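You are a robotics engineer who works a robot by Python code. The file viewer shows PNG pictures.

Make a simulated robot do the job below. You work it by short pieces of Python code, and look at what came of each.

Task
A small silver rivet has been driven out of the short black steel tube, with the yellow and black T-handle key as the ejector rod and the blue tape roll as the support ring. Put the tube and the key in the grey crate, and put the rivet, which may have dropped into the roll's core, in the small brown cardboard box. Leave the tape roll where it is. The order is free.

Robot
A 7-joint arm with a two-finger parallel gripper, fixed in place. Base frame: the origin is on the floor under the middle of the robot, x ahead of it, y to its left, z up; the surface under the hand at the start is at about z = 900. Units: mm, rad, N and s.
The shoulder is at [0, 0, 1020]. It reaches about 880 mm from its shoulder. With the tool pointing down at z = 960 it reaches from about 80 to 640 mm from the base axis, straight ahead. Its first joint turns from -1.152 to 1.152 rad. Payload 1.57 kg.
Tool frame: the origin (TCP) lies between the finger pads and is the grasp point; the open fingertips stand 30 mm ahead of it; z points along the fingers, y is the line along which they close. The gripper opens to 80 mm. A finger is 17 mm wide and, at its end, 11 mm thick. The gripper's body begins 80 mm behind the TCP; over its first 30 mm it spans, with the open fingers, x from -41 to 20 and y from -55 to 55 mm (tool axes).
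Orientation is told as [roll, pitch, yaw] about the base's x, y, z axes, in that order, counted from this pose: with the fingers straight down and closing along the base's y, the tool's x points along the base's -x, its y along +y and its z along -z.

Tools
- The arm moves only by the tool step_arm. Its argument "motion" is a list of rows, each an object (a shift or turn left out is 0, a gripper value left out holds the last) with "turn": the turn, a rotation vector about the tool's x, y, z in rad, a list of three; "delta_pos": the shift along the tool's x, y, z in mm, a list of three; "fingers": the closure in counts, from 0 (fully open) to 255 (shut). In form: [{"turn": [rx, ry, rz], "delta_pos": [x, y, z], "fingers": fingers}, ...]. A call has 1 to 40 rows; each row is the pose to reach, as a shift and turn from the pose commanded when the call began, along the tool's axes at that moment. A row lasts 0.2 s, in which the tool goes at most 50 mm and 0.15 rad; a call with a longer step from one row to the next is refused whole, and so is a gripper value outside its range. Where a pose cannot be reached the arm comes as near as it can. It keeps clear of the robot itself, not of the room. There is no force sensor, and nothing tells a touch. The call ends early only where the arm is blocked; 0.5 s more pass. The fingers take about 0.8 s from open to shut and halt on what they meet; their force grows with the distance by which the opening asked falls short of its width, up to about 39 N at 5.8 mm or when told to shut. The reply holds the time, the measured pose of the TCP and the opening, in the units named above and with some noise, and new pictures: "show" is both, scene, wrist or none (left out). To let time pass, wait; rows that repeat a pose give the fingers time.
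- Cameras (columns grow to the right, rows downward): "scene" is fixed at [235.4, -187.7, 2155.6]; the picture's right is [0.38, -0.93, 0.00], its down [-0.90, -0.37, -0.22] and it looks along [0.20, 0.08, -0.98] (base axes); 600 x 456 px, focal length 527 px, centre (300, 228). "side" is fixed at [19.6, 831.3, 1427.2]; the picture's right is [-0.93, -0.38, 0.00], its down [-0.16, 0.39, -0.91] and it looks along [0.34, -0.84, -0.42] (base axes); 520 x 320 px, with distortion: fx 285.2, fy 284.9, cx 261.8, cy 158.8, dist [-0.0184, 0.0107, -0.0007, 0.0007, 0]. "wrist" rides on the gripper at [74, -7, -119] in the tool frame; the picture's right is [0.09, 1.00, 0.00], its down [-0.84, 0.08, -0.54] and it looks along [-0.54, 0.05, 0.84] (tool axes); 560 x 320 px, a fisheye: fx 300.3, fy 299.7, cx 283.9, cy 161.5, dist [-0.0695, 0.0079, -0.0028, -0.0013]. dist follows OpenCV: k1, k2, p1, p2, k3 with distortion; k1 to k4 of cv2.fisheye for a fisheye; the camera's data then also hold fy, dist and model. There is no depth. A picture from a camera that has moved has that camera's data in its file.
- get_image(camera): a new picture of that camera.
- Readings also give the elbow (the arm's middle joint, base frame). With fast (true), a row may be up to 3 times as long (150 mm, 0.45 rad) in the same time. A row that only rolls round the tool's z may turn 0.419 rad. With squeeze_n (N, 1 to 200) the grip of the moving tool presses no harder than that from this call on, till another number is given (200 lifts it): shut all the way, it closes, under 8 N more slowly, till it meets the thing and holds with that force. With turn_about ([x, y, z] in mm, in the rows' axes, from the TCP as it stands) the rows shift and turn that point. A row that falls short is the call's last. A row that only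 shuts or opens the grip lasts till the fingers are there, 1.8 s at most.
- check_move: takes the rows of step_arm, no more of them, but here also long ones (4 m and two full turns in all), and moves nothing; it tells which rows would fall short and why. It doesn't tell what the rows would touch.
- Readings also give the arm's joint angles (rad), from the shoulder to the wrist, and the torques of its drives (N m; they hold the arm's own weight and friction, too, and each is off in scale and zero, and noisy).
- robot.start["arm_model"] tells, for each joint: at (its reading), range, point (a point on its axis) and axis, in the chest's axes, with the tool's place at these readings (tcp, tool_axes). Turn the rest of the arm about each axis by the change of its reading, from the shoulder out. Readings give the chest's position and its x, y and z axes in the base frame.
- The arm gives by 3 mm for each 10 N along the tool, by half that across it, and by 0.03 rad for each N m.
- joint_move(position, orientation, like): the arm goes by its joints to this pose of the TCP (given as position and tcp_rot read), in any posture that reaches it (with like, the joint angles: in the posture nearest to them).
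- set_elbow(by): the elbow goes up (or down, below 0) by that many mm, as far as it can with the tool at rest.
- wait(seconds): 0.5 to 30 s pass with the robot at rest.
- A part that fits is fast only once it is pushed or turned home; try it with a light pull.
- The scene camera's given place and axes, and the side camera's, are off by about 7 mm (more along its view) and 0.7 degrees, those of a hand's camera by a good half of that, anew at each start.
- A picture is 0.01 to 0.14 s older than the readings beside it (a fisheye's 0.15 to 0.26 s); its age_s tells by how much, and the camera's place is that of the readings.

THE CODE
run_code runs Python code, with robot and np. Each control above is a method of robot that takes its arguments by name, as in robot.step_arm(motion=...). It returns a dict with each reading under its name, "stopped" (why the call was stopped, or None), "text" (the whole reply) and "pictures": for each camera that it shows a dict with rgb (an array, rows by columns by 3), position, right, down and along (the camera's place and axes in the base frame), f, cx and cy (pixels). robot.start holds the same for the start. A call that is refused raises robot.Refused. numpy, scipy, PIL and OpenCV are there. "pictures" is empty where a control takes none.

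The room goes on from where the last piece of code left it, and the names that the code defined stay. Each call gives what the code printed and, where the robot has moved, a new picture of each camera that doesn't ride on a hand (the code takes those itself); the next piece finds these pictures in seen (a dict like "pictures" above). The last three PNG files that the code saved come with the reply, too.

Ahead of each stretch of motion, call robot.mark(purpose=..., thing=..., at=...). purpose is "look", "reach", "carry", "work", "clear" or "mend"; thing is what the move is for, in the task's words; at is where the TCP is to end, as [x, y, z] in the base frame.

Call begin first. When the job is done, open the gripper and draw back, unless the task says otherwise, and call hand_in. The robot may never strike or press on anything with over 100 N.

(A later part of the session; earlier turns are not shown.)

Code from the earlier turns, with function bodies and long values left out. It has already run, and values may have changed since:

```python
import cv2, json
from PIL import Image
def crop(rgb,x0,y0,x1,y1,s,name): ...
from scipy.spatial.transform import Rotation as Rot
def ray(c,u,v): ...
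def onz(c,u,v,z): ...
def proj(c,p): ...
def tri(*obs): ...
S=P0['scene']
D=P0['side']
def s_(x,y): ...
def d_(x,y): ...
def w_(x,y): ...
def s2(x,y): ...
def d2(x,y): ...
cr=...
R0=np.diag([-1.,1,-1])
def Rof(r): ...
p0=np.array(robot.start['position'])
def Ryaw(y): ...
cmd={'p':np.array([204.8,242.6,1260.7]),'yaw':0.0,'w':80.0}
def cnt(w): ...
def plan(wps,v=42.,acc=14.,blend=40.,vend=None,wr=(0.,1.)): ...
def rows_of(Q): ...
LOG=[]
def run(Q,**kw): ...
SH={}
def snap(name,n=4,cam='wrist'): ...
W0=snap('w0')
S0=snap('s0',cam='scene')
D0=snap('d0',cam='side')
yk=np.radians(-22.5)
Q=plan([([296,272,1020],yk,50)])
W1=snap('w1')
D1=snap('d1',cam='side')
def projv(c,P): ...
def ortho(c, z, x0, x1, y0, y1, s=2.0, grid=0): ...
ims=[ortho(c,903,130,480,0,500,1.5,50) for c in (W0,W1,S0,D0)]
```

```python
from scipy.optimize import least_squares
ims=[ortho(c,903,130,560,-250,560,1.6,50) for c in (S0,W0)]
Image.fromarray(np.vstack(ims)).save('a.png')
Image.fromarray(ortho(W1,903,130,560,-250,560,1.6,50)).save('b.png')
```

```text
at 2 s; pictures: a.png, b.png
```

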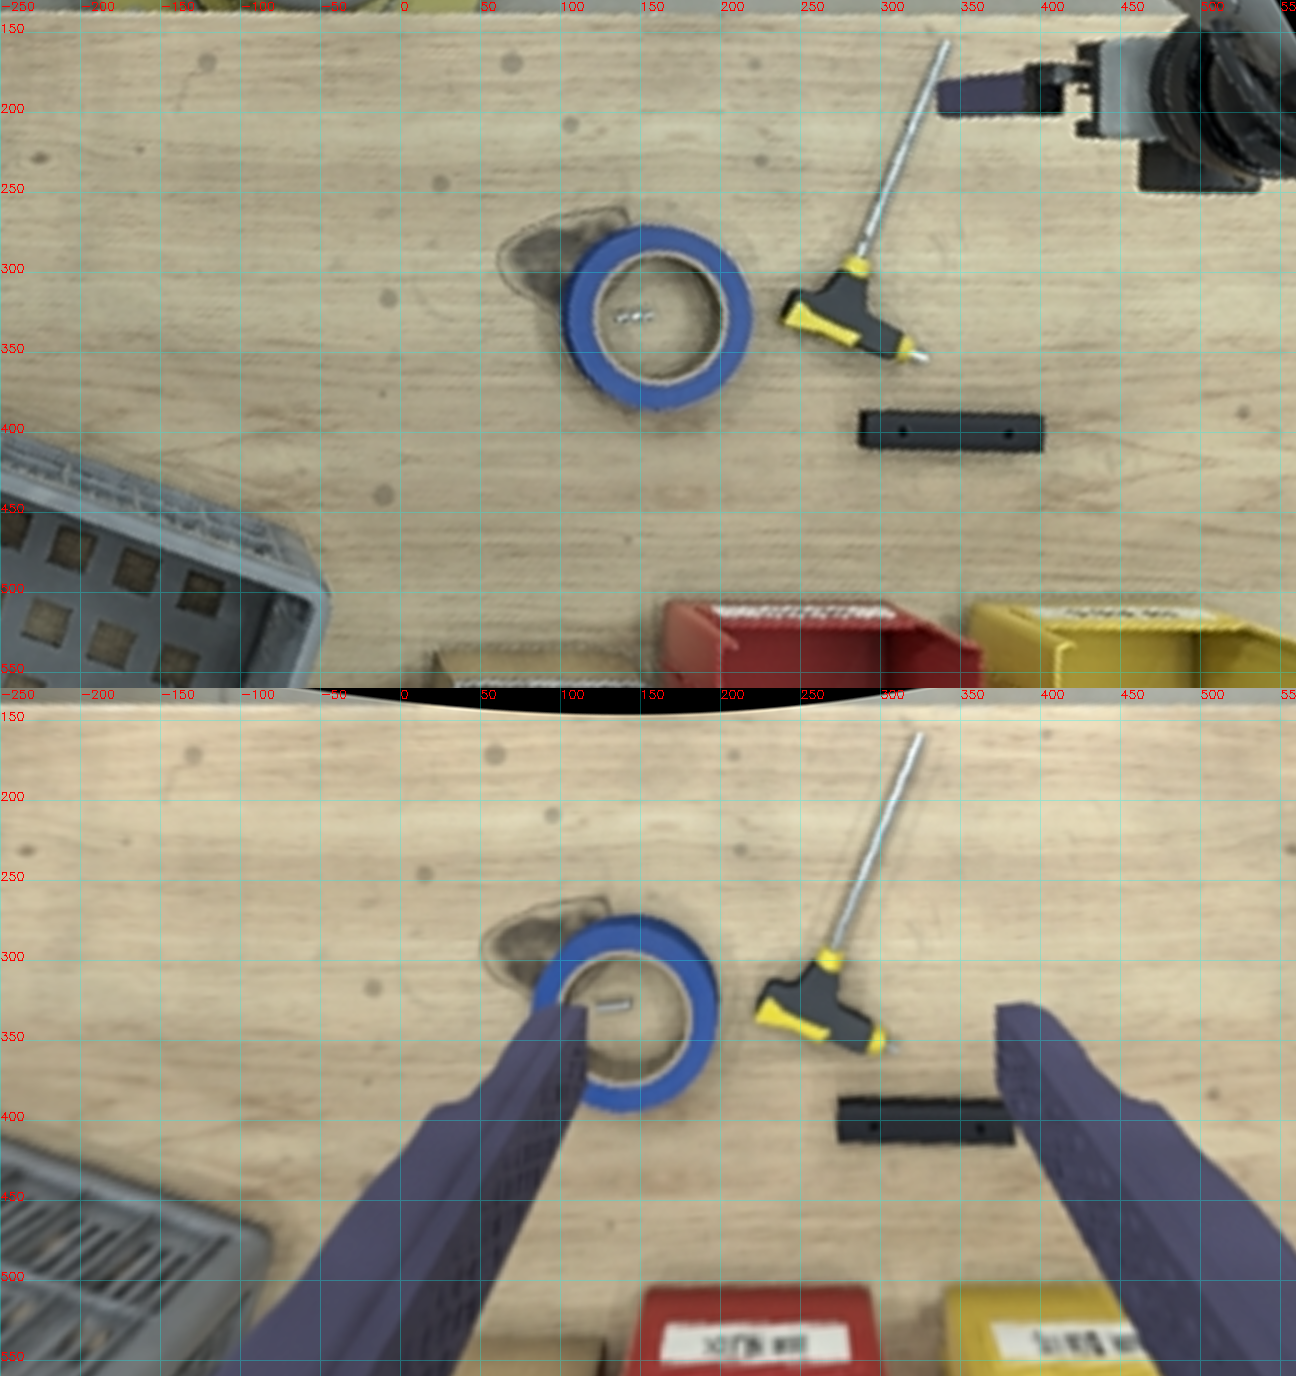

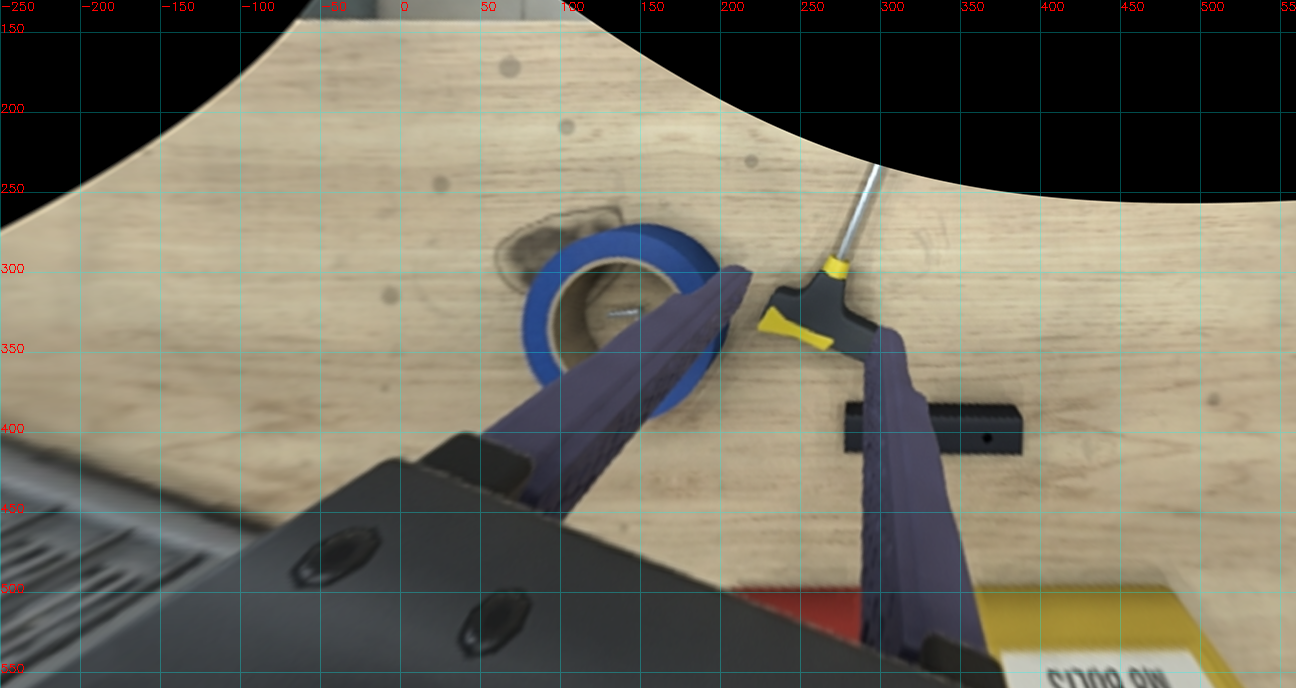

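```python
def blob(c,x,y,z=903,rad=5,sig=2.5):
    s=3.; h=25
    im=ortho(c,z,x-h,x+h,y-h,y+h,s).astype(np.float32).mean(2)
    g=cv2.GaussianBlur(im,(0,0),sig*s)-cv2.GaussianBlur(im,(0,0),sig*s*2.2)
    n=int(h*s); k=int(rad*s); sub=g[n-k:n+k+1,n-k:n+k+1]
    i,j=np.unravel_index(sub.argmin(),sub.shape)
    return projv(c,np.array([x+(i-k)/s,y+(j-k)/s,z])),(round(x+(i-k)/s,1),round(y+(j-k)/s,1),round(float(sub.min()),1))
KN={'a':{'s0':(169,70),'w0':(172,59),'w1':(172,68),'d0':(174,59)},
'b':{'s0':(208,106),'w0':(209,95),'w1':(209,104),'d0':(212,96)},
'c':{'s0':(244,25),'w0':(246,15),'w1':(245,25)},
'd':{'s0':(230,225),'w0':(231,212),'w1':(230,219),'d0':(233,217)},
'e':{'s0':(316,-8),'w0':(317,-17),'w1':(314,-6)},
'f':{'s0':(388,527),'w0':(384,508),'w1':(380,508)},
'g':{'s0':(168,-121),'w0':(172,-129)},
'h':{'s0':(228,-226),'w0':(232,-234)},
'i':{'s0':(170,222),'w0':(172,208)},
'j':{'s0':(467,142),'w0':(465,131),'w1':(459,139)},
'k':{'s0':(439,-11)},
}
OBS=[]
for k,o in KN.items():
    for n,xy in o.items():
        uv,inf=blob(SH[n],*xy); OBS.append((k,n,uv,.35 if n!='d0' else .5)); print(k,n,inf,end='; ')
    print()
OBS.append(('k','d0',np.array(d2(494,603)[1:]),.5))
# free points
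FP={'keytip':{'s0':s_(128,795)[1:],'d0':d_(758,760)[1:],'w0':(170+847/5-.5,82/5-.5)},
'collar':{'s0':s_(413,520)[1:],'d0':d_(503,570)[1:],'w0':(180+803/7-.5,80+93/7-.5),'w1':(190+676/7-.5,60+155/7-.5)},
'hole_l':{'s0':s_(319,204)[1:],'d0':d_(201,634)[1:],'w0':(180+1109/7-.5,80+497/7-.5),'w1':(1022/2.5-.5,397/2.5-.5)},
'hole_r':{'s0':s_(462,266)[1:],'d0':d_(284,544)[1:],'w0':(180+864/7-.5,80+471/7-.5)},
'A':{'s0':s2(315,420)[1:],'d0':d2(488,322)[1:]},'bnr':{'s0':s2(235,310)[1:],'d0':d2(322,503)[1:]},'bfr':{'s0':s2(299,161)[1:],'d0':d2(170,477)[1:]}}
for k,o in FP.items():
    for n,uv in o.items(): OBS.append((k,n,np.array(uv),.6))
# fingertip inner corners in the wrist picture: (side, half opening, uv)
FT=[(-1,40.2,(180+183/7-.5,80+160/7-.5)),(1,40.2,(180+1199/7-.5,80+242/7-.5)),(-1,25,(190+272/7-.5,60+308/7-.5)),(1,25,(190+972/7-.5,60+369/7-.5))]
CT=np.array([73.6,-6.5,-119.3])
def camaxes(c): return np.array([c['right'],c['down'],c['along']]).T
def orth(R):
    u,s,vt=np.linalg.svd(R); return u@vt
RCT=orth(np.mean([Rof(c['read']).T@camaxes(c) for c in (W0,W1)],0))
print(RCT.T)
def mk(c,p,R):
    d=dict(c); d['position']=p; d['right'],d['down'],d['along']=R.T; return d
def toolpose(c):
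    Rt=orth(camaxes(c))@RCT.T; return c['position']-Rt@CT,Rt
def corr(n,X,dp=None):
    c=SH[n]
    if n[0]=='w':
        pt,Rt=toolpose(c)
        if dp is not None: pt=pt+dp[:3]; Rt=Rot.from_rotvec(dp[3:]).as_matrix()@Rt
        return mk(c,pt+Rt@(CT+X[0:3]),Rt@Rot.from_rotvec(X[3:6]).as_matrix()@RCT)
    o=6 if n[0]=='s' else 12
    return mk(c,c['position']+X[o:o+3],Rot.from_rotvec(X[o+3:o+6]).as_matrix()@orth(camaxes(c)))
def bundle(verbose=True):
    names=sorted({o[0] for o in OBS}); ws=sorted({o[1] for o in OBS if o[1][0]=='w'})
    init=[];idx={};k0=20+6*len(ws)
    for k in names:
        ob=[(SH[o[1]],*o[2]) for o in OBS if o[0]==k]
        idx[k]=k0+len(init)
        init+=list(onz(*ob[0],903)[:2]) if k in KN else list(tri(*ob)[0])
    x0=np.r_[np.zeros(18),903,8.5,np.zeros(6*len(ws)),init]
    def pt(X,k): return np.r_[X[idx[k]:idx[k]+2],X[18]] if k in KN else X[idx[k]:idx[k]+3]
    def cams(X): return {n:corr(n,X,X[20+6*ws.index(n):26+6*ws.index(n)] if n in ws else None) for n in {o[1] for o in OBS}}
    def f(X):
        C=cams(X); r=[]
        for k,n,uv,s in OBS: r+=list((projv(C[n],pt(X,k))-uv)/s)
        ct=mk(W0,CT+X[:3],Rot.from_rotvec(X[3:6]).as_matrix()@RCT)
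        for sy,h,uv in FT: r+=list((projv(ct,np.array([X[19],sy*h,30]))-uv)/.5)
        r+=list(X[:3]/3)+list(X[3:6]/.006)+list(X[6:9]/7)+list(X[9:12]/.01)+list(X[12:15]/7)+list(X[15:18]/.01)+[(X[19]-8.5)/.7]
        for i in range(len(ws)): r+=list(X[20+6*i:23+6*i]/.6)+list(X[23+6*i:26+6*i]/.002)
        return np.array(r)
    s=least_squares(f,x0,x_scale='jac',loss='soft_l1',f_scale=2.); X=s.x
    sd=np.sqrt(np.diag(np.linalg.inv(s.jac.T@s.jac)))
    if verbose:
        np.set_printoptions(suppress=True,precision=4,linewidth=150)
        print('cost',s.cost,len(s.fun)); print('wrist',X[:6],sd[:6]); print('scene',X[6:12]); print('side',X[12:18]); print('table',X[18],sd[18],'tipx',X[19])
        for i,n in enumerate(ws): print(n,X[20+6*i:26+6*i])
        for k in names:
            if k not in KN: print(k,pt(X,k).round(1))
        print([(o[0],o[1],s.fun[2*i:2*i+2].round(1)) for i,o in enumerate(OBS) if np.abs(s.fun[2*i:2*i+2]).max()>2]); print('ft',s.fun[2*len(OBS):2*len(OBS)+2*len(FT)].round(1))
    return X,cams(X),{k:pt(X,k) for k in names}
X,C,PT=bundle()
```

```text
a s0 (np.float64(168.3), np.float64(69.7), -14.6); a w0 (np.float64(171.3), np.float64(59.0), -17.3); a w1 (np.float64(171.3), np.float64(68.3), -15.2); a d0 (np.float64(173.7), np.float64(60.0), -16.5); 
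b s0 (np.float64(207.0), np.float64(106.3), -16.4); b w0 (np.float64(208.7), np.float64(95.0), -17.3); b w1 (np.float64(208.3), np.float64(104.0), -16.8); b d0 (np.float64(211.7), np.float64(96.7), -14.0); 
c s0 (np.float64(244.0), np.float64(25.0), -14.8); c w0 (np.float64(245.7), np.float64(15.0), -15.7); c w1 (np.float64(244.7), np.float64(25.3), -15.0); 
d s0 (np.float64(230.3), np.float64(225.3), -16.9); d w0 (np.float64(231.0), np.float64(212.3), -16.0); d w1 (np.float64(230.3), np.float64(219.3), -17.7); d d0 (np.float64(233.7), np.float64(216.7), -14.7); 
e s0 (np.float64(316.7), np.float64(-7.3), -16.4); e w0 (np.float64(317.7), np.float64(-17.0), -17.1); e w1 (np.float64(315.0), np.float64(-6.0), -16.4); 
f s0 (np.float64(388.3), np.float64(526.7), -19.4); f w0 (np.float64(384.3), np.float64(508.0), -16.2); f w1 (np.float64(380.7), np.float64(508.3), -16.4); 
g s0 (np.float64(167.3), np.float64(-121.0), -14.0); g w0 (np.float64(170.7), np.float64(-129.3), -15.6); 
h s0 (np.float64(228.7), np.float64(-225.3), -21.9); h w0 (np.float64(231.7), np.float64(-233.3), -20.3); 
i s0 (np.float64(169.7), np.float64(221.7), -13.4); i w0 (np.float64(171.7), np.float64(208.3), -14.0); 
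j s0 (np.float64(466.7), np.float64(142.0), -7.2); j w0 (np.float64(465.0), np.float64(131.0), -7.0); j w1 (np.float64(458.7), np.float64(139.7), -5.6); 
k s0 (np.float64(439.3), np.float64(-10.3), -12.1); 
[[ 9.23838773e-02  9.95723295e-01  5.82786009e-04]
 [-8.37193883e-01  7.79922385e-02 -5.41316555e-01]
 [-5.39046956e-01  4.95210173e-02  8.40818677e-01]]
cost 32.507371024864234 143
wrist [-4.1428  2.8169  0.6305 -0.0053  0.0016 -0.0023] [0.8818 0.5298 0.9389 0.0025 0.0028 0.0033]
scene [ 1.8071 -3.3974 -5.486  -0.0041 -0.0051  0.0052]
side [-0.6161  2.4435 -0.5409  0.0078  0.0022  0.0029]
table 892.1546800545952 1.664952919831411 tipx 8.59300885202347
w0 [-0.1874  0.2463  0.0519  0.001   0.0009 -0.0001]
w1 [ 0.1785 -0.2394 -0.0103 -0.0006 -0.0003  0.    ]
A [ 477.   -74.1 1059.4]
bfr [663.8  17.8 958.9]
bnr [549.2  16.2 959.9]
collar [302.  274.9 903. ]
hole_l [404.6 367.7 907.6]
hole_r [403.3 301.9 907.3]
keytip [160.9 332.5 894.6]
[]
ft [-1.4  0.   1.4  0.7  7.7  0.6 -7.3 -1.6]
at 2 s; pictures: none, as the robot has not moved
```

```python
g=robot.get_image(camera='wrist'); print({k:x for k,x in g.items() if k!='pictures'}); print(g['pictures']['wrist']['age_s'],g['pictures']['wrist']['position'],W1['position'],W1['age_s'])
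Wn=snap('wn')
crop(Wn['rgb'],190,60,380,170,7,'b.png')
print(np.abs(Wn['rgb'].astype(int)-W1['rgb']).mean())
```

```text
{'stopped': None, 'text': 'taken', 'taken': ''}
0.25 [ 225.4  293.4 1137.2] [ 225.4  293.4 1137.2] 0.25
9.955591517857142
at 2 s; pictures: b.png
```

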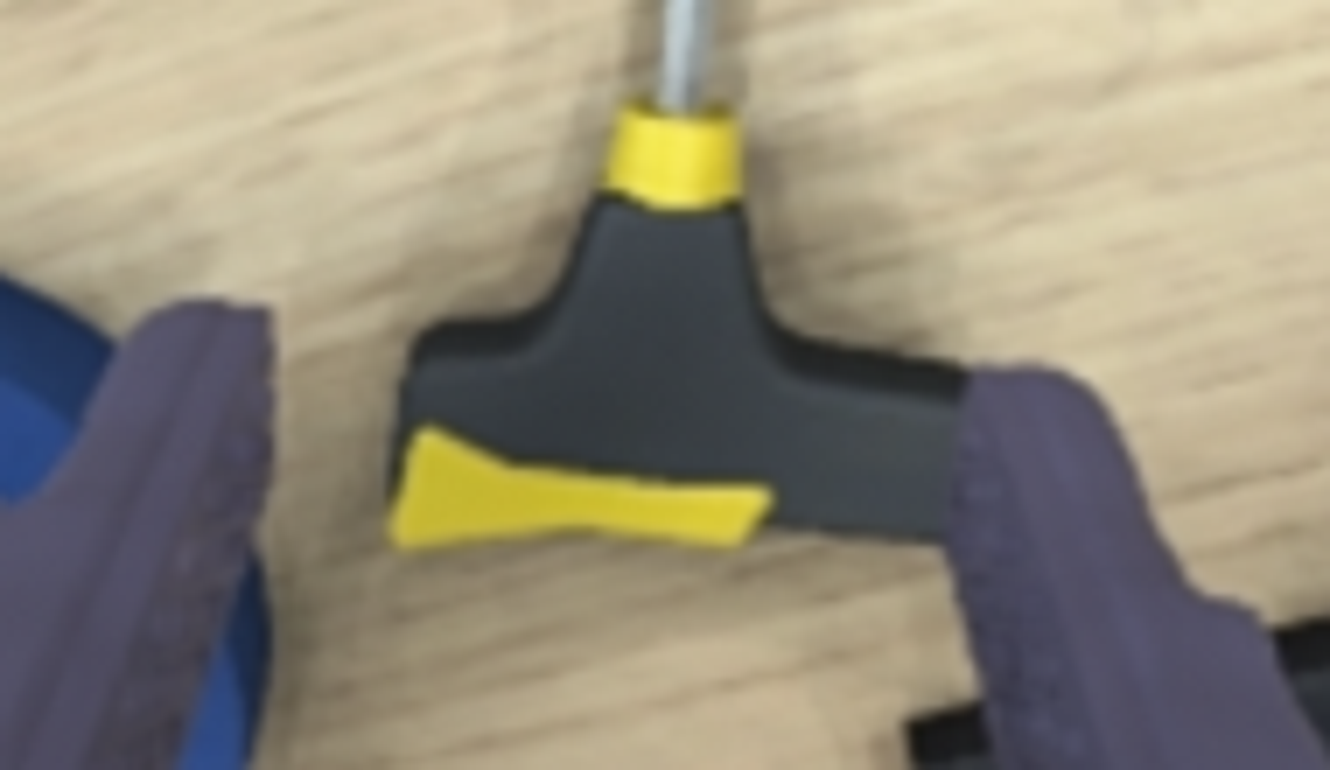

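```python
r=robot.wait(seconds=0.5); LOG.append(r); print(r['text'])
Wn=snap('wn'); print(Wn['position'],Wn['along'],W1['along'])
crop(Wn['rgb'],190,60,380,170,7,'b.png')
for k,o in KN.items():
    if 'w1' in o: print(k,blob(SH['w1'],*o['w1']),blob(SH['wn'],*o['w1']))
```

```text
t: 3.0
position: [295.7, 270.3, 1018.4]
tcp_rot: [-0.002, -0.003, -0.396]
grip_width: 49.9
joint angles: [-0.744, 0.147, 0.3, 1.632, -0.003, 1.063, 1.14]
joint torques: [0.17, -7.06, -7.21, -3.91, 0.0, -0.01, -0.03]
elbow: [96.0, 91.9, 1358.9]
chest position: [1.2, 0.1, 1019.9]
chest axes: [[1.0, 0.0, 0.0], [0.0, 1.0, 0.0], [0.0, 0.0, 1.0]]
[ 225.4  293.4 1137.4] [ 0.5186 -0.163  -0.8394] [ 0.5185 -0.1633 -0.8394]
a (array([55.1322, 48.3949]), (np.float64(171.3), np.float64(68.3), -15.2)) (array([55.1025, 48.0219]), (np.float64(171.0), np.float64(68.3), -15.4))
b (array([87.8719, 62.8686]), (np.float64(208.3), np.float64(104.0), -16.8)) (array([87.7146, 62.9096]), (np.float64(208.3), np.float64(103.7), -17.0))
c (array([ 59.4158, 121.3431]), (np.float64(244.7), np.float64(25.3), -15.0)) (array([ 59.1723, 121.0672]), (np.float64(244.3), np.float64(25.0), -15.3))
d (array([197.1376,  29.9093]), (np.float64(230.3), np.float64(219.3), -17.7)) (array([196.7954,  30.0081]), (np.float64(230.3), np.float64(219.0), -17.6))
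e (array([ 73.9502, 177.218 ]), (np.float64(315.0), np.float64(-6.0), -16.4)) (array([ 73.8072, 177.1428]), (np.float64(315.0), np.float64(-6.3), -16.5))
f (array([512.8486, 110.0136]), (np.float64(380.7), np.float64(508.3), -16.4)) (array([512.8613, 110.2072]), (np.float64(381.0), np.float64(508.7), -16.5))
j (array([219.899 , 243.0648]), (np.float64(458.7), np.float64(139.7), -5.6)) (array([219.7082, 243.1554]), (np.float64(459.0), np.float64(139.3), -5.4))
at 3 s; pictures: scene, side, b.png
```

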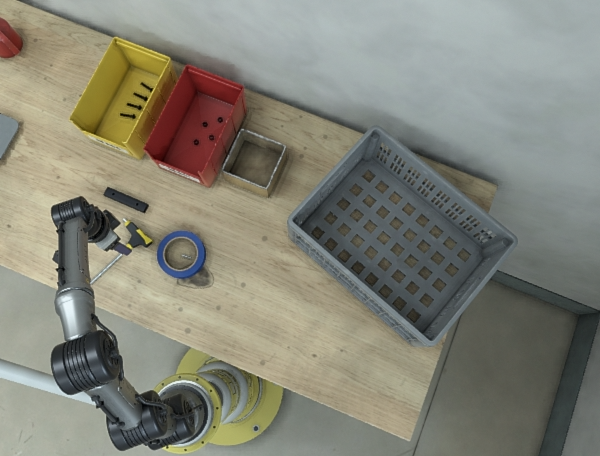

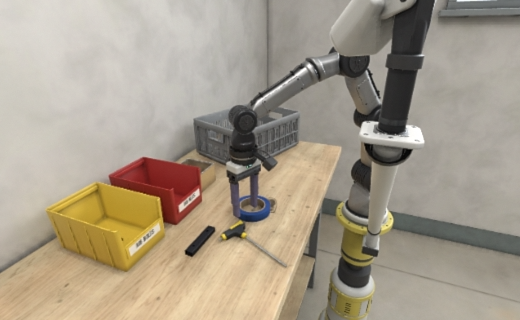

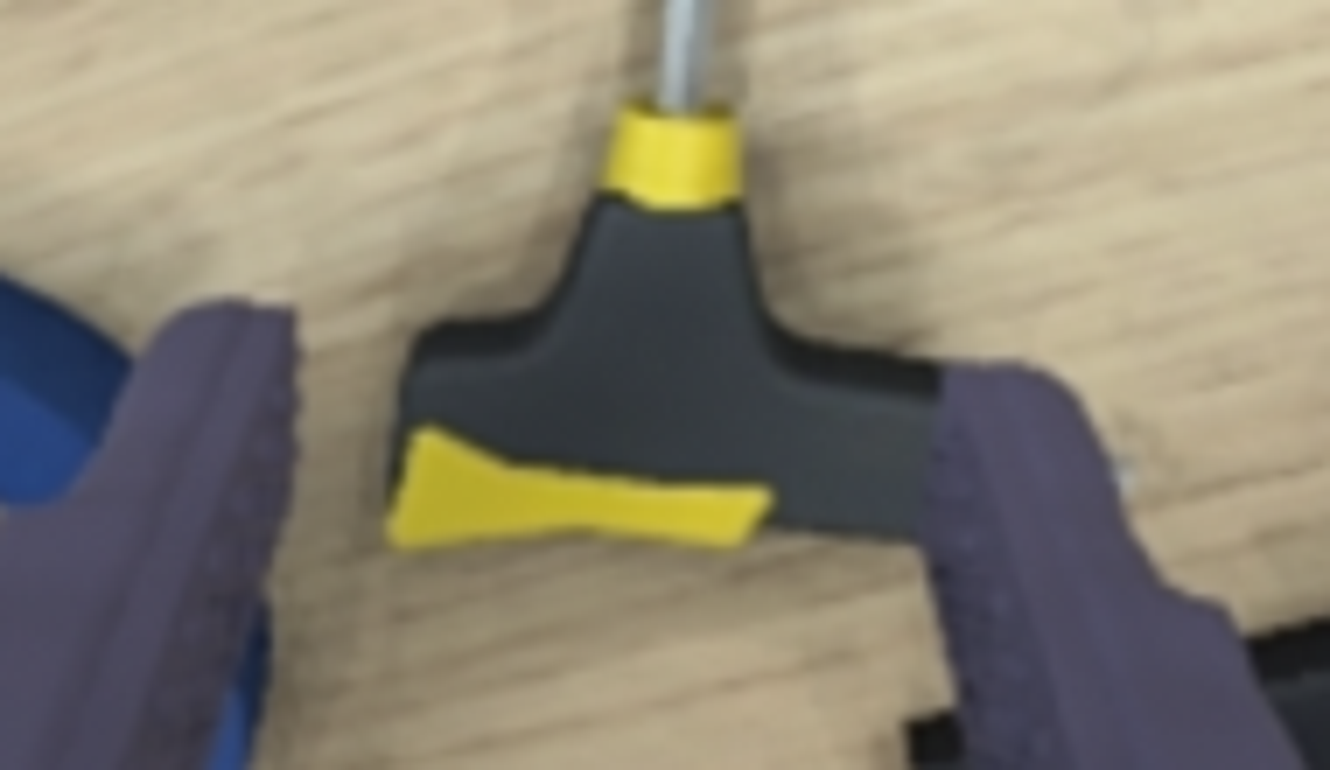

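```python
FT=FT[:2]+[(-1,25,(190+296/7-.5,60+310/7-.5)),(1,25,(190+945/7-.5,60+366/7-.5))]
X,C,PT=bundle()
zt=X[18]
Image.fromarray(np.hstack([ortho(C['w1'],zt+11,230,380,220,340,5,10),ortho(C['w0'],zt+11,230,380,220,340,5,10)])).save('a.png')
D1=snap('d1',cam='side')
def overlay(c,pts,box,s,name,cols=None):
    x0,y0,x1,y1=box
    im=np.array(Image.fromarray(c['rgb']).crop(box).resize((int((x1-x0)*s),int((y1-y0)*s)),Image.BICUBIC))
    for i,p in enumerate(pts):
        u=(projv(c,np.array(p,float))+.5-[x0,y0])*s; cv2.circle(im,(int(u[0]),int(u[1])),2,(255,0,0) if cols is None else cols[i],-1)
    if name: Image.fromarray(im).save(name)
    return im
def tips(c,w):
    pt,Rt=toolpose(c); return [pt+Rt@np.array([x,sy*(w/2+y),30]) for x in(-8.5,8.5) for sy in (-1,1) for y in (0,11)]
a=overlay(corr('d1',X),tips(W1,50),(220,170,280,230),10,None); b=overlay(corr('d0',X),tips(W0,80.4),(255,85,315,145),10,None)
Image.fromarray(np.hstack([a,b])).save('b.png')
a=overlay(corr('s1',X),tips(W1,50),(90,215,150,275),10,None); b=overlay(corr('s0',X),tips(W0,80.4),(45,240,105,300),10,None)
Image.fromarray(np.hstack([a,b])).save('c.png')
```

```text
cost 7.451454346623154 143
wrist [-3.7588  2.8811 -0.3572 -0.0055  0.0015 -0.0018] [0.841  0.4811 0.6854 0.0025 0.0028 0.0032]
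scene [ 1.4858 -3.5837 -4.8873 -0.0037 -0.0049  0.0047]
side [-0.6427  2.5862  0.0311  0.0076  0.002   0.0024]
table 893.1579608453767 1.5251511868269985 tipx 8.556218319412094
w0 [-0.1753  0.2876  0.0402  0.0011  0.0009 -0.    ]
w1 [ 0.1689 -0.2802 -0.0065 -0.0007 -0.0002  0.0001]
A [ 476.5  -74.  1060.4]
bfr [663.2  17.8 959.9]
bnr [548.6  16.2 960.9]
collar [301.7 275.  904. ]
hole_l [404.3 367.7 908.6]
hole_r [403.  302.  908.3]
keytip [160.6 332.7 895.6]
[]
ft [-0.7  0.1  0.2  0.5  1.1  0.2 -0.5 -0.8]
at 3 s; pictures: a.png, b.png, c.png
```

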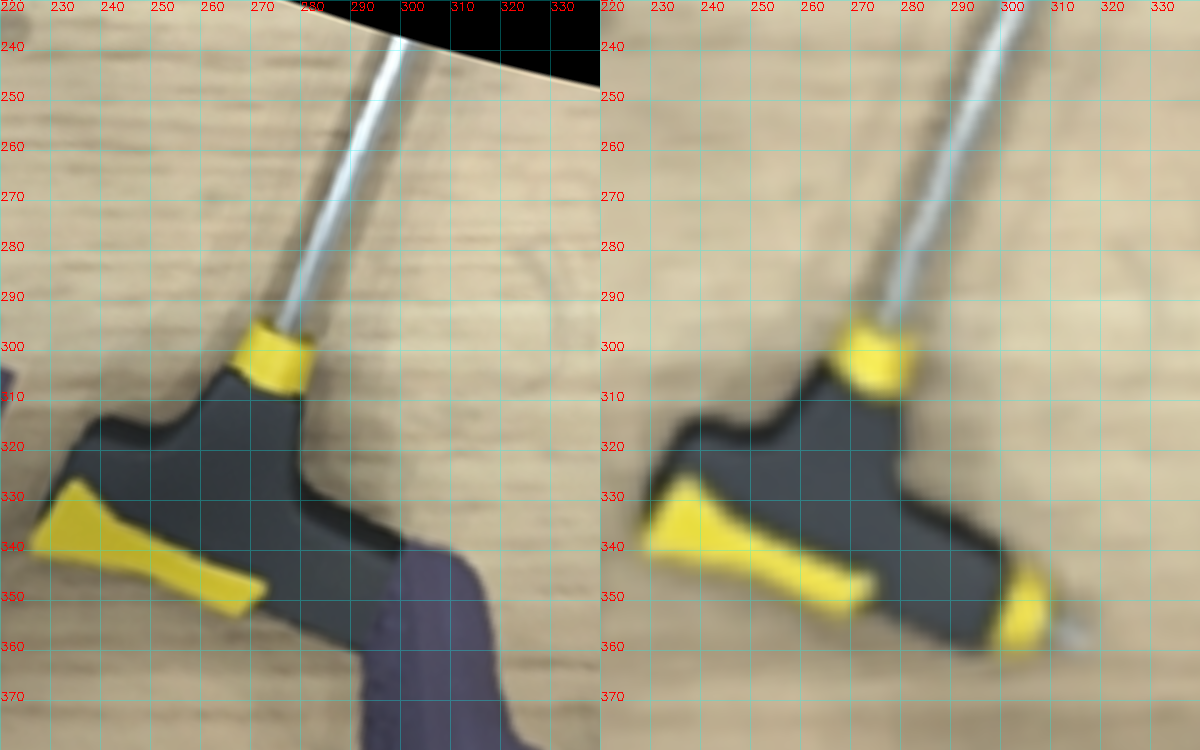

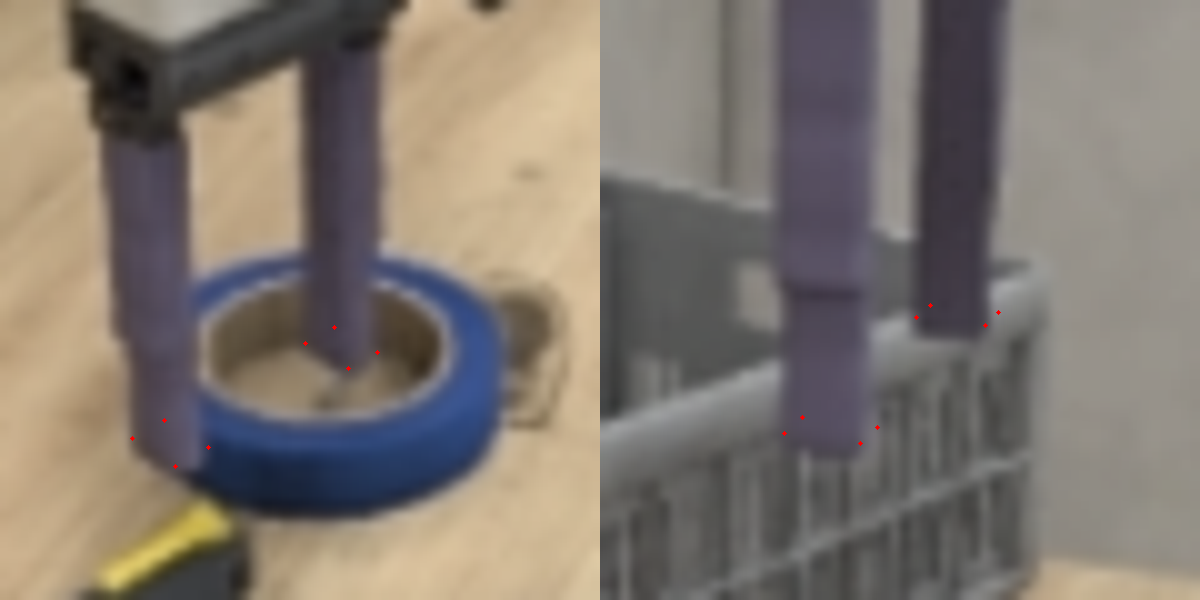

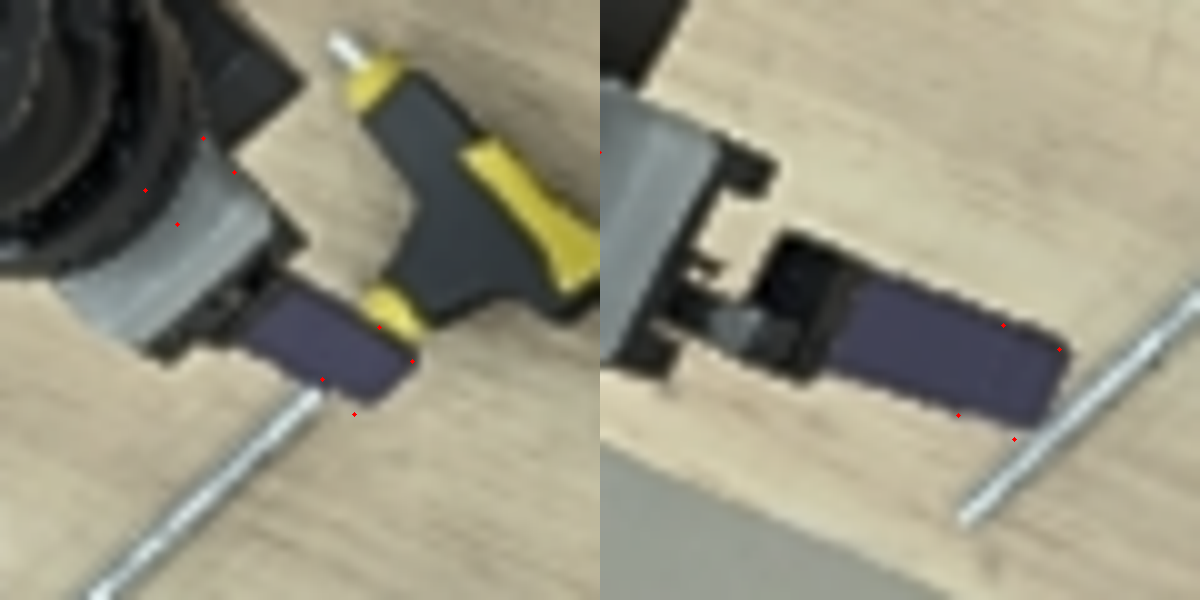

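```python
def resync(r):
    cmd['p']=np.array(r['position'],float)
resync(LOG[-1])
robot.mark(purpose='reach',thing='T-handle key',at=[300,275,926])
Q=plan([([299.7,275.2,926.5],yk,36)],v=30,vend=6); Q[:,4]=36
r=run(Q)
W2=snap('w2'); 
crop(W2['rgb'],140,0,420,200,4.5,'a.png')
D2=snap('d2',cam='side'); crop(D2['rgb'],200,180,300,280,8,'b.png')
```

```text
7 rows; cmd [299.7 275.2 926.5] -0.393 stopped None
t: 4.8
position: [299.9, 276.4, 929.8]
tcp_rot: [0.0, -0.003, -0.394]
grip_width: 35.7
joint angles: [-0.745, 0.23, 0.419, 1.679, -0.003, 0.812, 1.141]
joint torques: [0.5, -5.79, -5.91, -3.11, 0.06, -0.48, -0.1]
elbow: [130.0, 118.4, 1328.8]
joints allow a turn about the tool's z of: [1.745, -4.014]
chest position: [1.1, -0.0, 1019.9]
chest axes: [[1.0, 0.0, 0.0001], [0.0, 1.0, 0.0001], [-0.0001, -0.0001, 1.0]]
at 5 s; pictures: scene, side, a.png, b.png
```

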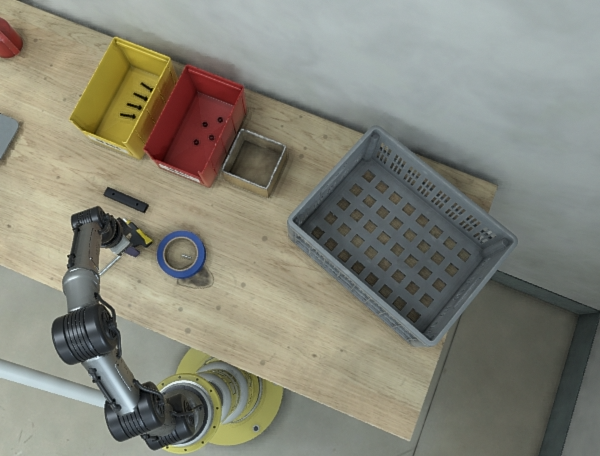

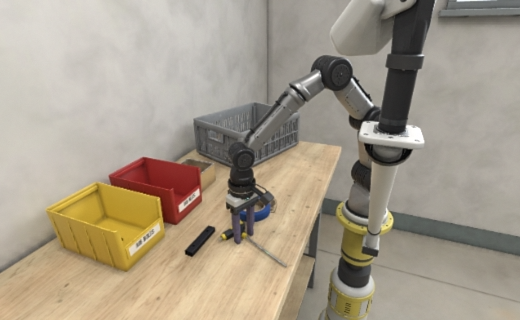

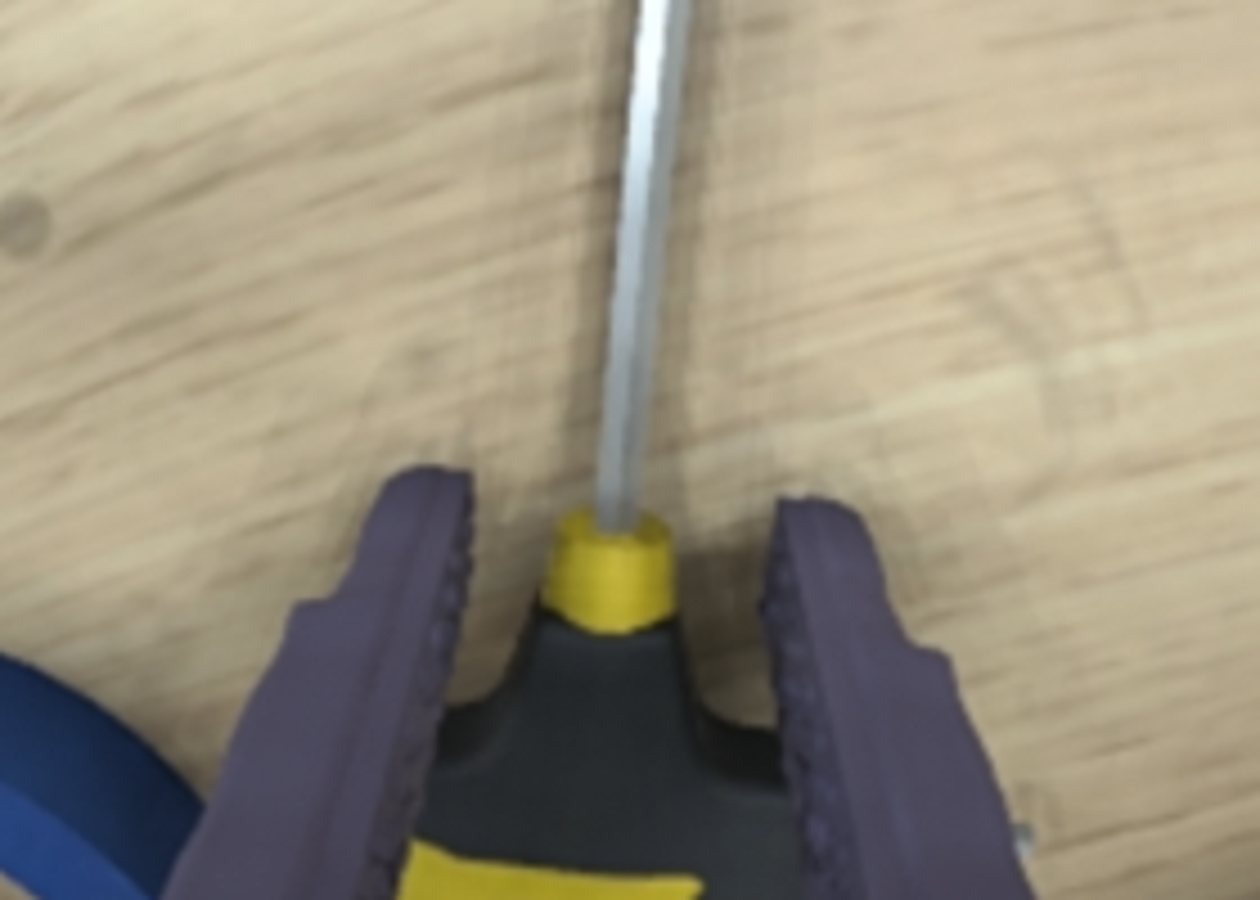

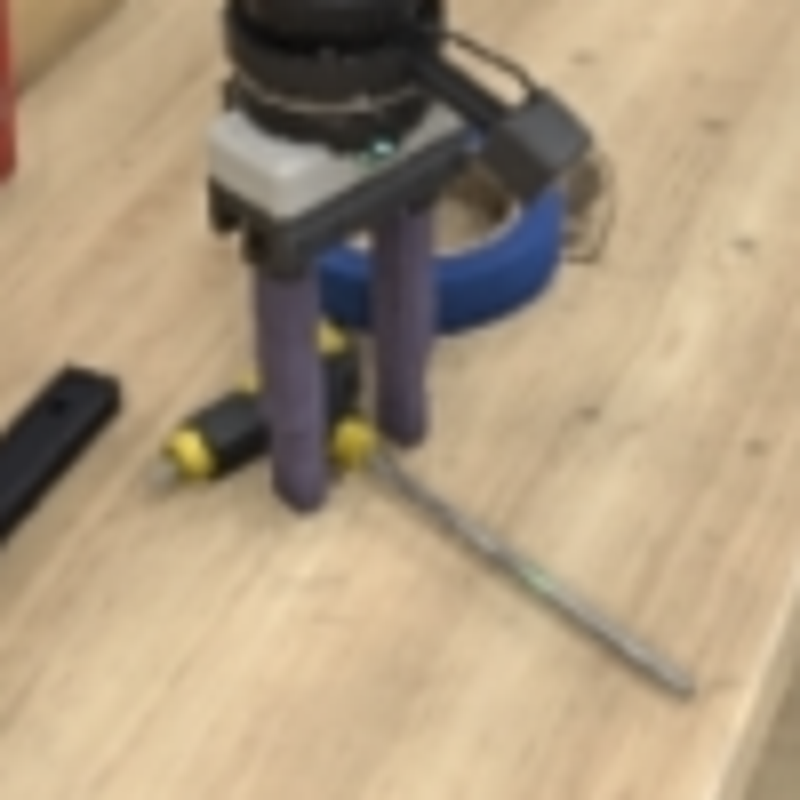

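```python
print(blob(W2,230.3,221,903)); 
OBS.append(('d','w2',blob(W2,230.3,221,903)[0],.4))
c2=corr('w2',X)
a=ortho(c2,897,200,400,190,380,4,10); b=ortho(C['w1'],897,200,400,190,380,4,10)
Image.fromarray(np.hstack([a,b])).save('a.png')
for z in (890,893,896,899,902):
    print(z,[onz(C[n] if n in C else c2,*uv,z).round(1) for k,n,uv,s in OBS if k=='d' and n[0]=='w'])
def fk(q):
    m=robot.start['arm_model']; R=np.eye(3); t=np.zeros(3)
    for a,p,dq in zip(m['axis'],m['point'],np.array(q)-m['at']):
        a=np.array(a)/np.linalg.norm(a); Ri=Rot.from_rotvec(a*dq).as_matrix(); p=np.array(p)
        t=t+R@(p-Ri@p); R=R@Ri
    return R@m['tcp']+t+robot.start['chest position']
for r_ in [robot.start]+LOG: print(fk(r_['joint angles']).round(1),r_['position'],r_['joint torques'])
```

```text
(array([143.8149,  49.8728]), (np.float64(230.6), np.float64(222.0), -17.4))
890 [array([236.3, 218.1, 890. ]), array([235.7, 217.5, 890. ]), array([235.5, 217.2, 890. ])]
893 [array([235.6, 218.3, 893. ]), array([235.6, 218.4, 893. ]), array([235.5, 218.8, 893. ])]
896 [array([235. , 218.4, 896. ]), array([235.6, 219.4, 896. ]), array([235.5, 220.4, 896. ])]
899 [array([234.4, 218.5, 899. ]), array([235.5, 220.3, 899. ]), array([235.5, 222. , 899. ])]
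902 [array([233.8, 218.7, 902. ]), array([235.4, 221.2, 902. ]), array([235.5, 223.6, 902. ])]
[ 206.4  242.8 1260.8] [204.8, 242.5, 1260.5] [0.22, -4.51, -5.19, -3.99, 0.01, -0.01, -0.03]
[ 296.2  270.9 1018.9] [295.7, 270.3, 1018.2] [0.33, -6.72, -7.24, -4.14, 0.06, 0.05, -0.07]
[ 296.2  270.8 1019.7] [295.7, 270.3, 1018.4] [0.17, -7.06, -7.21, -3.91, 0.0, -0.01, -0.03]
[301.2 276.2 930.1] [299.9, 276.4, 929.8] [0.5, -5.79, -5.91, -3.11, 0.06, -0.48, -0.1]
at 5 s; pictures: a.png
```

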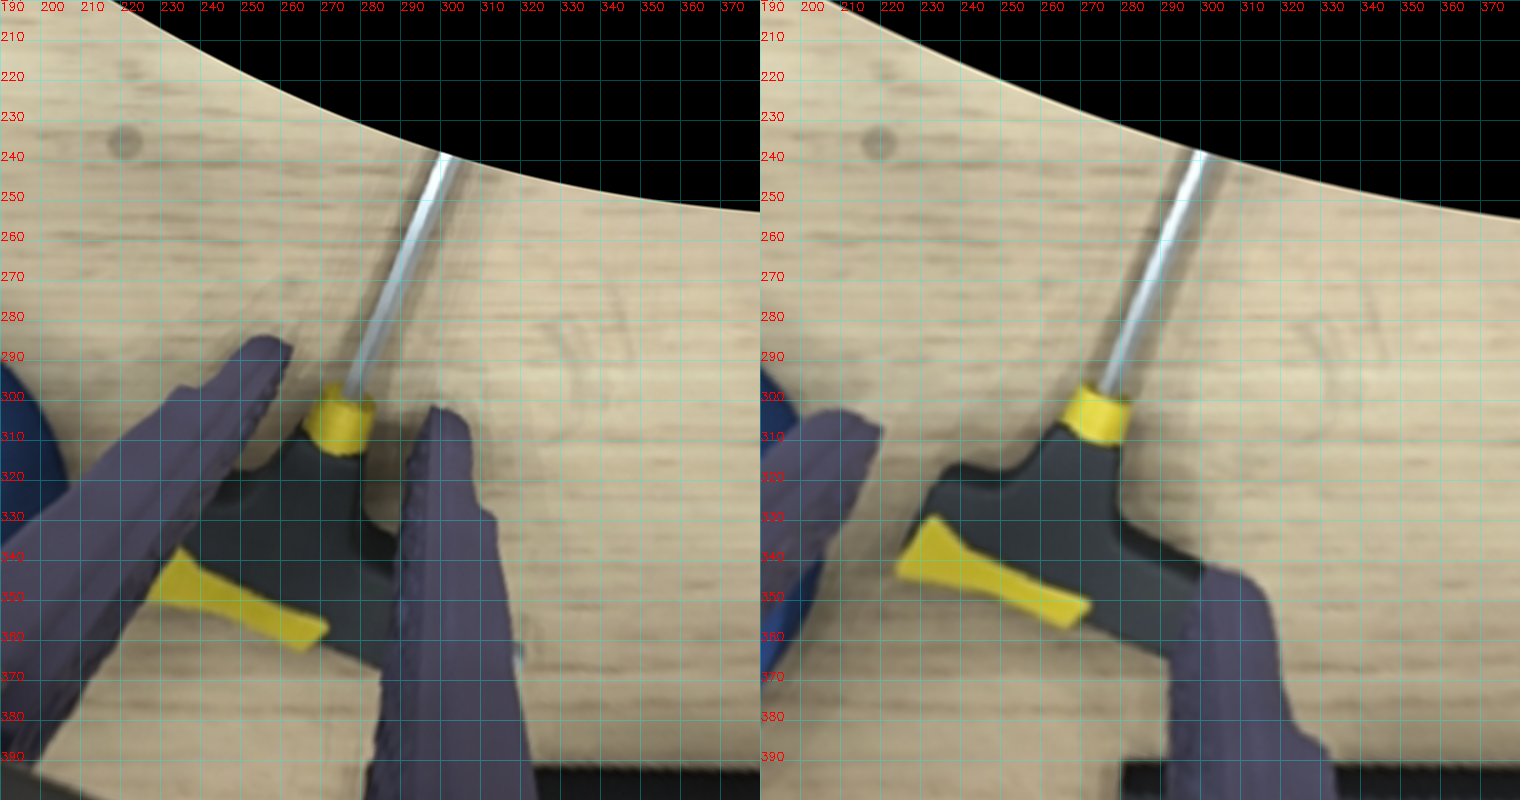

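```python
def edgegap(c,v0,v1):
    pass
FT=FT[:4]+[(-1,17.85,(140+472/4.5-.5,473/4.5-.5)),(1,17.85,(140+779/4.5-.5,500/4.5-.5))]
for i in (0,2,4):
    ds=[]
    for sy,h,uv in FT[i:i+2]:
        d=ray(mk(W0,CT,RCT),*uv)[1]; ds.append(d/d[2])
    print(2*FT[i][1],np.linalg.norm(ds[0]-ds[1]),(ds[0]+ds[1])/2)
robot.mark(purpose='reach',thing='T-handle key',at=[300,275,931])
p=cmd['p']+[0,-.5,3.2]
Q=np.array([np.r_[p,yk,0]]*5)
r=run(Q)
W3=snap('w3'); crop(W3['rgb'],140,0,420,200,4.5,'a.png')
```

```text
80.4 0.5354927200094262 [-0.4106  0.018   1.    ]
50 0.3375470574642728 [-0.412   0.0173  1.    ]
35.7 0.24733005907610356 [-0.4121  0.0184  1.    ]
5 rows; cmd [299.7 274.7 929.7] -0.393 stopped None
t: 5.9
position: [299.4, 276.8, 931.2]
tcp_rot: [0.0, -0.003, -0.394]
grip_width: 14.8
joint angles: [-0.745, 0.23, 0.419, 1.677, -0.002, 0.815, 1.141]
joint torques: [0.21, -8.12, -7.77, -3.66, 0.0, -0.02, -0.03]
elbow: [130.0, 118.4, 1328.8]
joints allow a turn about the tool's z of: [1.745, -4.014]
chest position: [1.2, 0.1, 1019.9]
chest axes: [[1.0, 0.0, 0.0], [0.0, 1.0, 0.0], [0.0, 0.0, 1.0]]
at 6 s; pictures: scene, side, a.png
```

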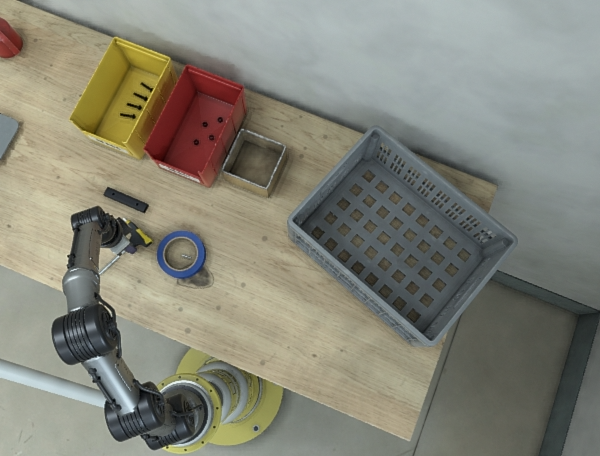

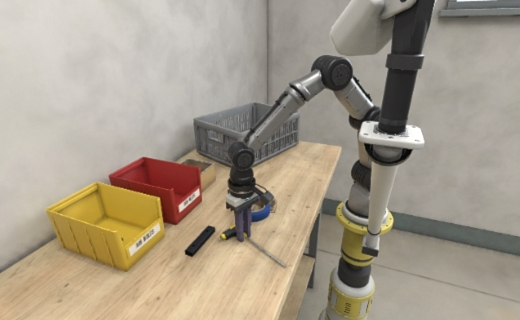

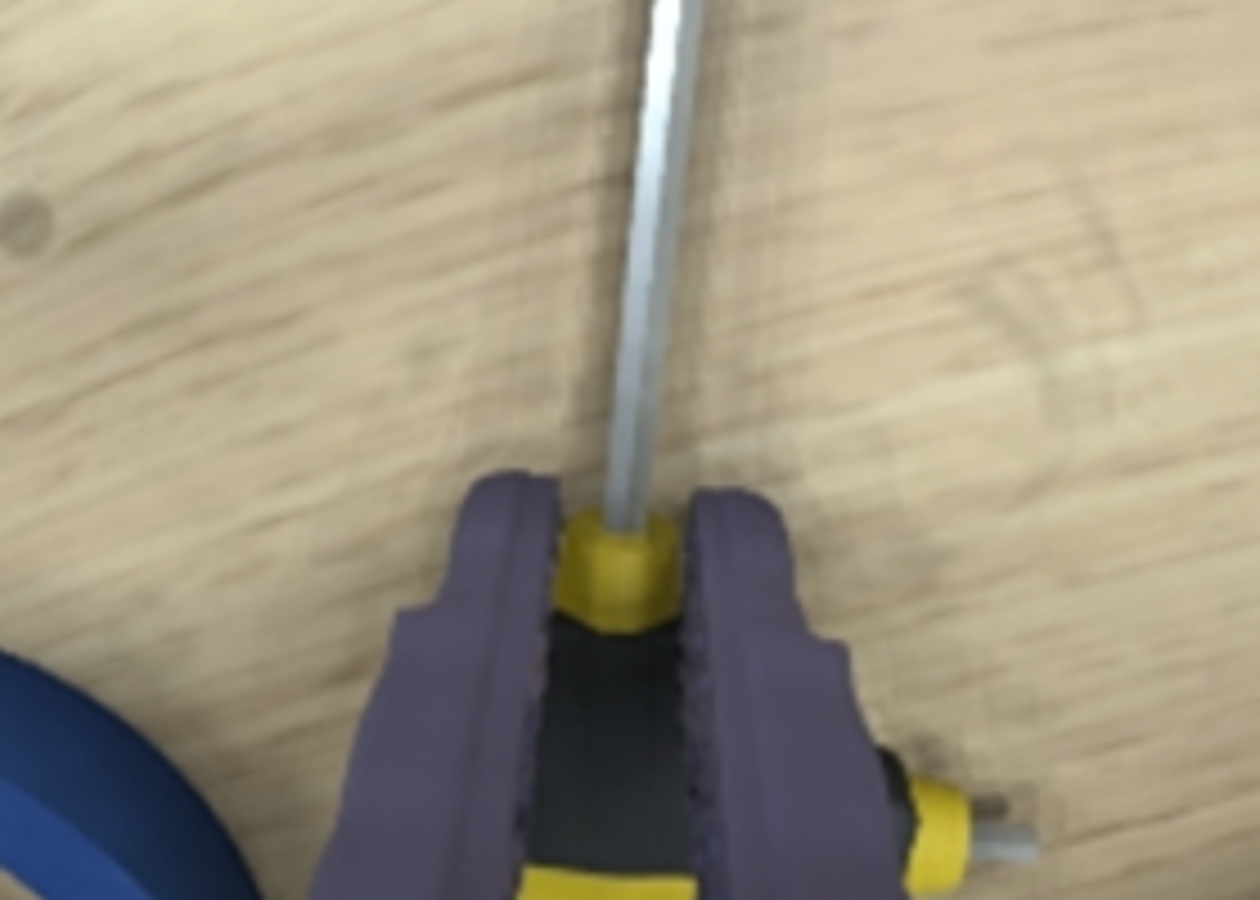

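```python
cmd['p']=cmd['p']+[.3,1.7,1.6]
import inspect
FT=[(sy,h+1.2,uv) for sy,h,uv in FT]   # seen tip corners lie about 1.2 mm outside the pad faces
def bundle(verbose=True):
    names=sorted({o[0] for o in OBS}); ws=sorted({o[1] for o in OBS if o[1][0]=='w'})
    init=[];idx={};k0=20+6*len(ws)
    for k in names:
        ob=[(SH[o[1]],*o[2]) for o in OBS if o[0]==k]
        idx[k]=k0+len(init)
        init+=list(onz(*ob[0],903)[:2]) if k in KN else list(tri(*ob)[0])
    x0=np.r_[np.zeros(18),900,8.5,np.zeros(6*len(ws)),init]
    def pt(X,k): return np.r_[X[idx[k]:idx[k]+2],X[18]] if k in KN else X[idx[k]:idx[k]+3]
    def cams(X): return {n:corr(n,X,X[20+6*ws.index(n):26+6*ws.index(n)] if n in ws else None) for n in {o[1] for o in OBS}}
    def f(X):
        C=cams(X); r=[]
        for k,n,uv,s in OBS: r+=list((projv(C[n],pt(X,k))-uv)/s)
        ct=mk(W0,CT+X[:3],Rot.from_rotvec(X[3:6]).as_matrix()@RCT)
        for sy,h,uv in FT: r+=list((projv(ct,np.array([X[19],sy*h,30]))-uv)/.5)
        r+=list(X[:3]/3)+list(X[3:6]/.006)+list(X[6:9]/7)+list(X[9:12]/.01)+list(X[12:15]/7)+list(X[15:18]/.01)+[(X[19]-8.5)/1.,(X[18]-899.9)/.3]
        for i in range(len(ws)): r+=list(X[20+6*i:23+6*i]/.6)+list(X[23+6*i:26+6*i]/.002)
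        return np.array(r)
    s=least_squares(f,x0,x_scale='jac',loss='soft_l1',f_scale=2.); X=s.x
    sd=np.sqrt(np.diag(np.linalg.inv(s.jac.T@s.jac)))
    if verbose:
        print('cost',s.cost,len(s.fun)); print('wrist',X[:6],sd[:6]); print('scene',X[6:12]); print('side',X[12:18]); print('table',X[18],sd[18],'tipx',X[19])
        for i,n in enumerate(ws): print(n,X[20+6*i:26+6*i])
        for k in names:
            if k not in KN: print(k,pt(X,k).round(1))
        print([(o[0],o[1],s.fun[2*i:2*i+2].round(1)) for i,o in enumerate(OBS) if np.abs(s.fun[2*i:2*i+2]).max()>2]); print('ft',s.fun[2*len(OBS):2*len(OBS)+2*len(FT)].round(1))
    return X,cams(X),{k:pt(X,k) for k in names}
X,C,PT=bundle()
for k,o in cr.items(): print(k,tri((C['s0'],*o[0][1:]),(C['d0'],*o[1][1:])))
Image.fromarray(np.hstack([ortho(C['s0'],905,300,780,-580,-20,1.4,50),ortho(C['s0'],1067,300,780,-580,-20,1.4,50)])).save('a.png')
```

```text
cost 9.55102438050235 156
wrist [-1.9666  2.4508 -5.6165 -0.0066  0.0013 -0.0033] [1.0311 0.4811 0.5884 0.0025 0.0025 0.0031]
scene [ 0.6879 -3.2605 -4.5319 -0.0017 -0.0044  0.0057]
side [-1.4379  1.6275  2.6574  0.0057  0.0017  0.0025]
table 899.8021389561111 0.2987588335986288 tipx 8.126402461234703
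w0 [-0.0426  0.6057 -0.169   0.0019  0.0007  0.    ]
w1 [ 0.0413 -0.1369  0.3765 -0.001  -0.     -0.0002]
w2 [ 0.0067 -0.4162  0.2101 -0.0003  0.0002  0.0003]
A [ 473.9  -71.9 1066.4]
bfr [659.5  19.8 966.5]
bnr [545.6  18.2 967.5]
collar [299.6 275.9 910.5]
hole_l [401.7 368.4 915.2]
hole_r [400.5 302.9 914.9]
keytip [159.  333.3 902.1]
[]
ft [ 0.1  0.2 -0.5  0.7  0.1  0.1  0.7 -0.5  0.1  0.1 -0.5 -0.7]
A (array([ 473.4,  -72. , 1066.4]), [0.9, 0.9])
B (array([ 741.4, -162.8, 1065.9]), [1.2, 1.2])
C (array([ 617.5, -526.4, 1064.7]), [1.5, 1.5])
D (array([ 348.8, -434.2, 1069.8]), [2.4, 2.4])
box_nr (array([545.7,  18.3, 967.5]), [0.4, 0.4])
box_fr (array([659.2,  19.7, 966.4]), [0.9, 0.9])
box_nr_bot (array([542.7,  19. , 899.8]), [0.5, 0.5])
knot (array([445.3, -14.1, 901.1]), [0.4, 0.4])
at 6 s; pictures: a.png
```

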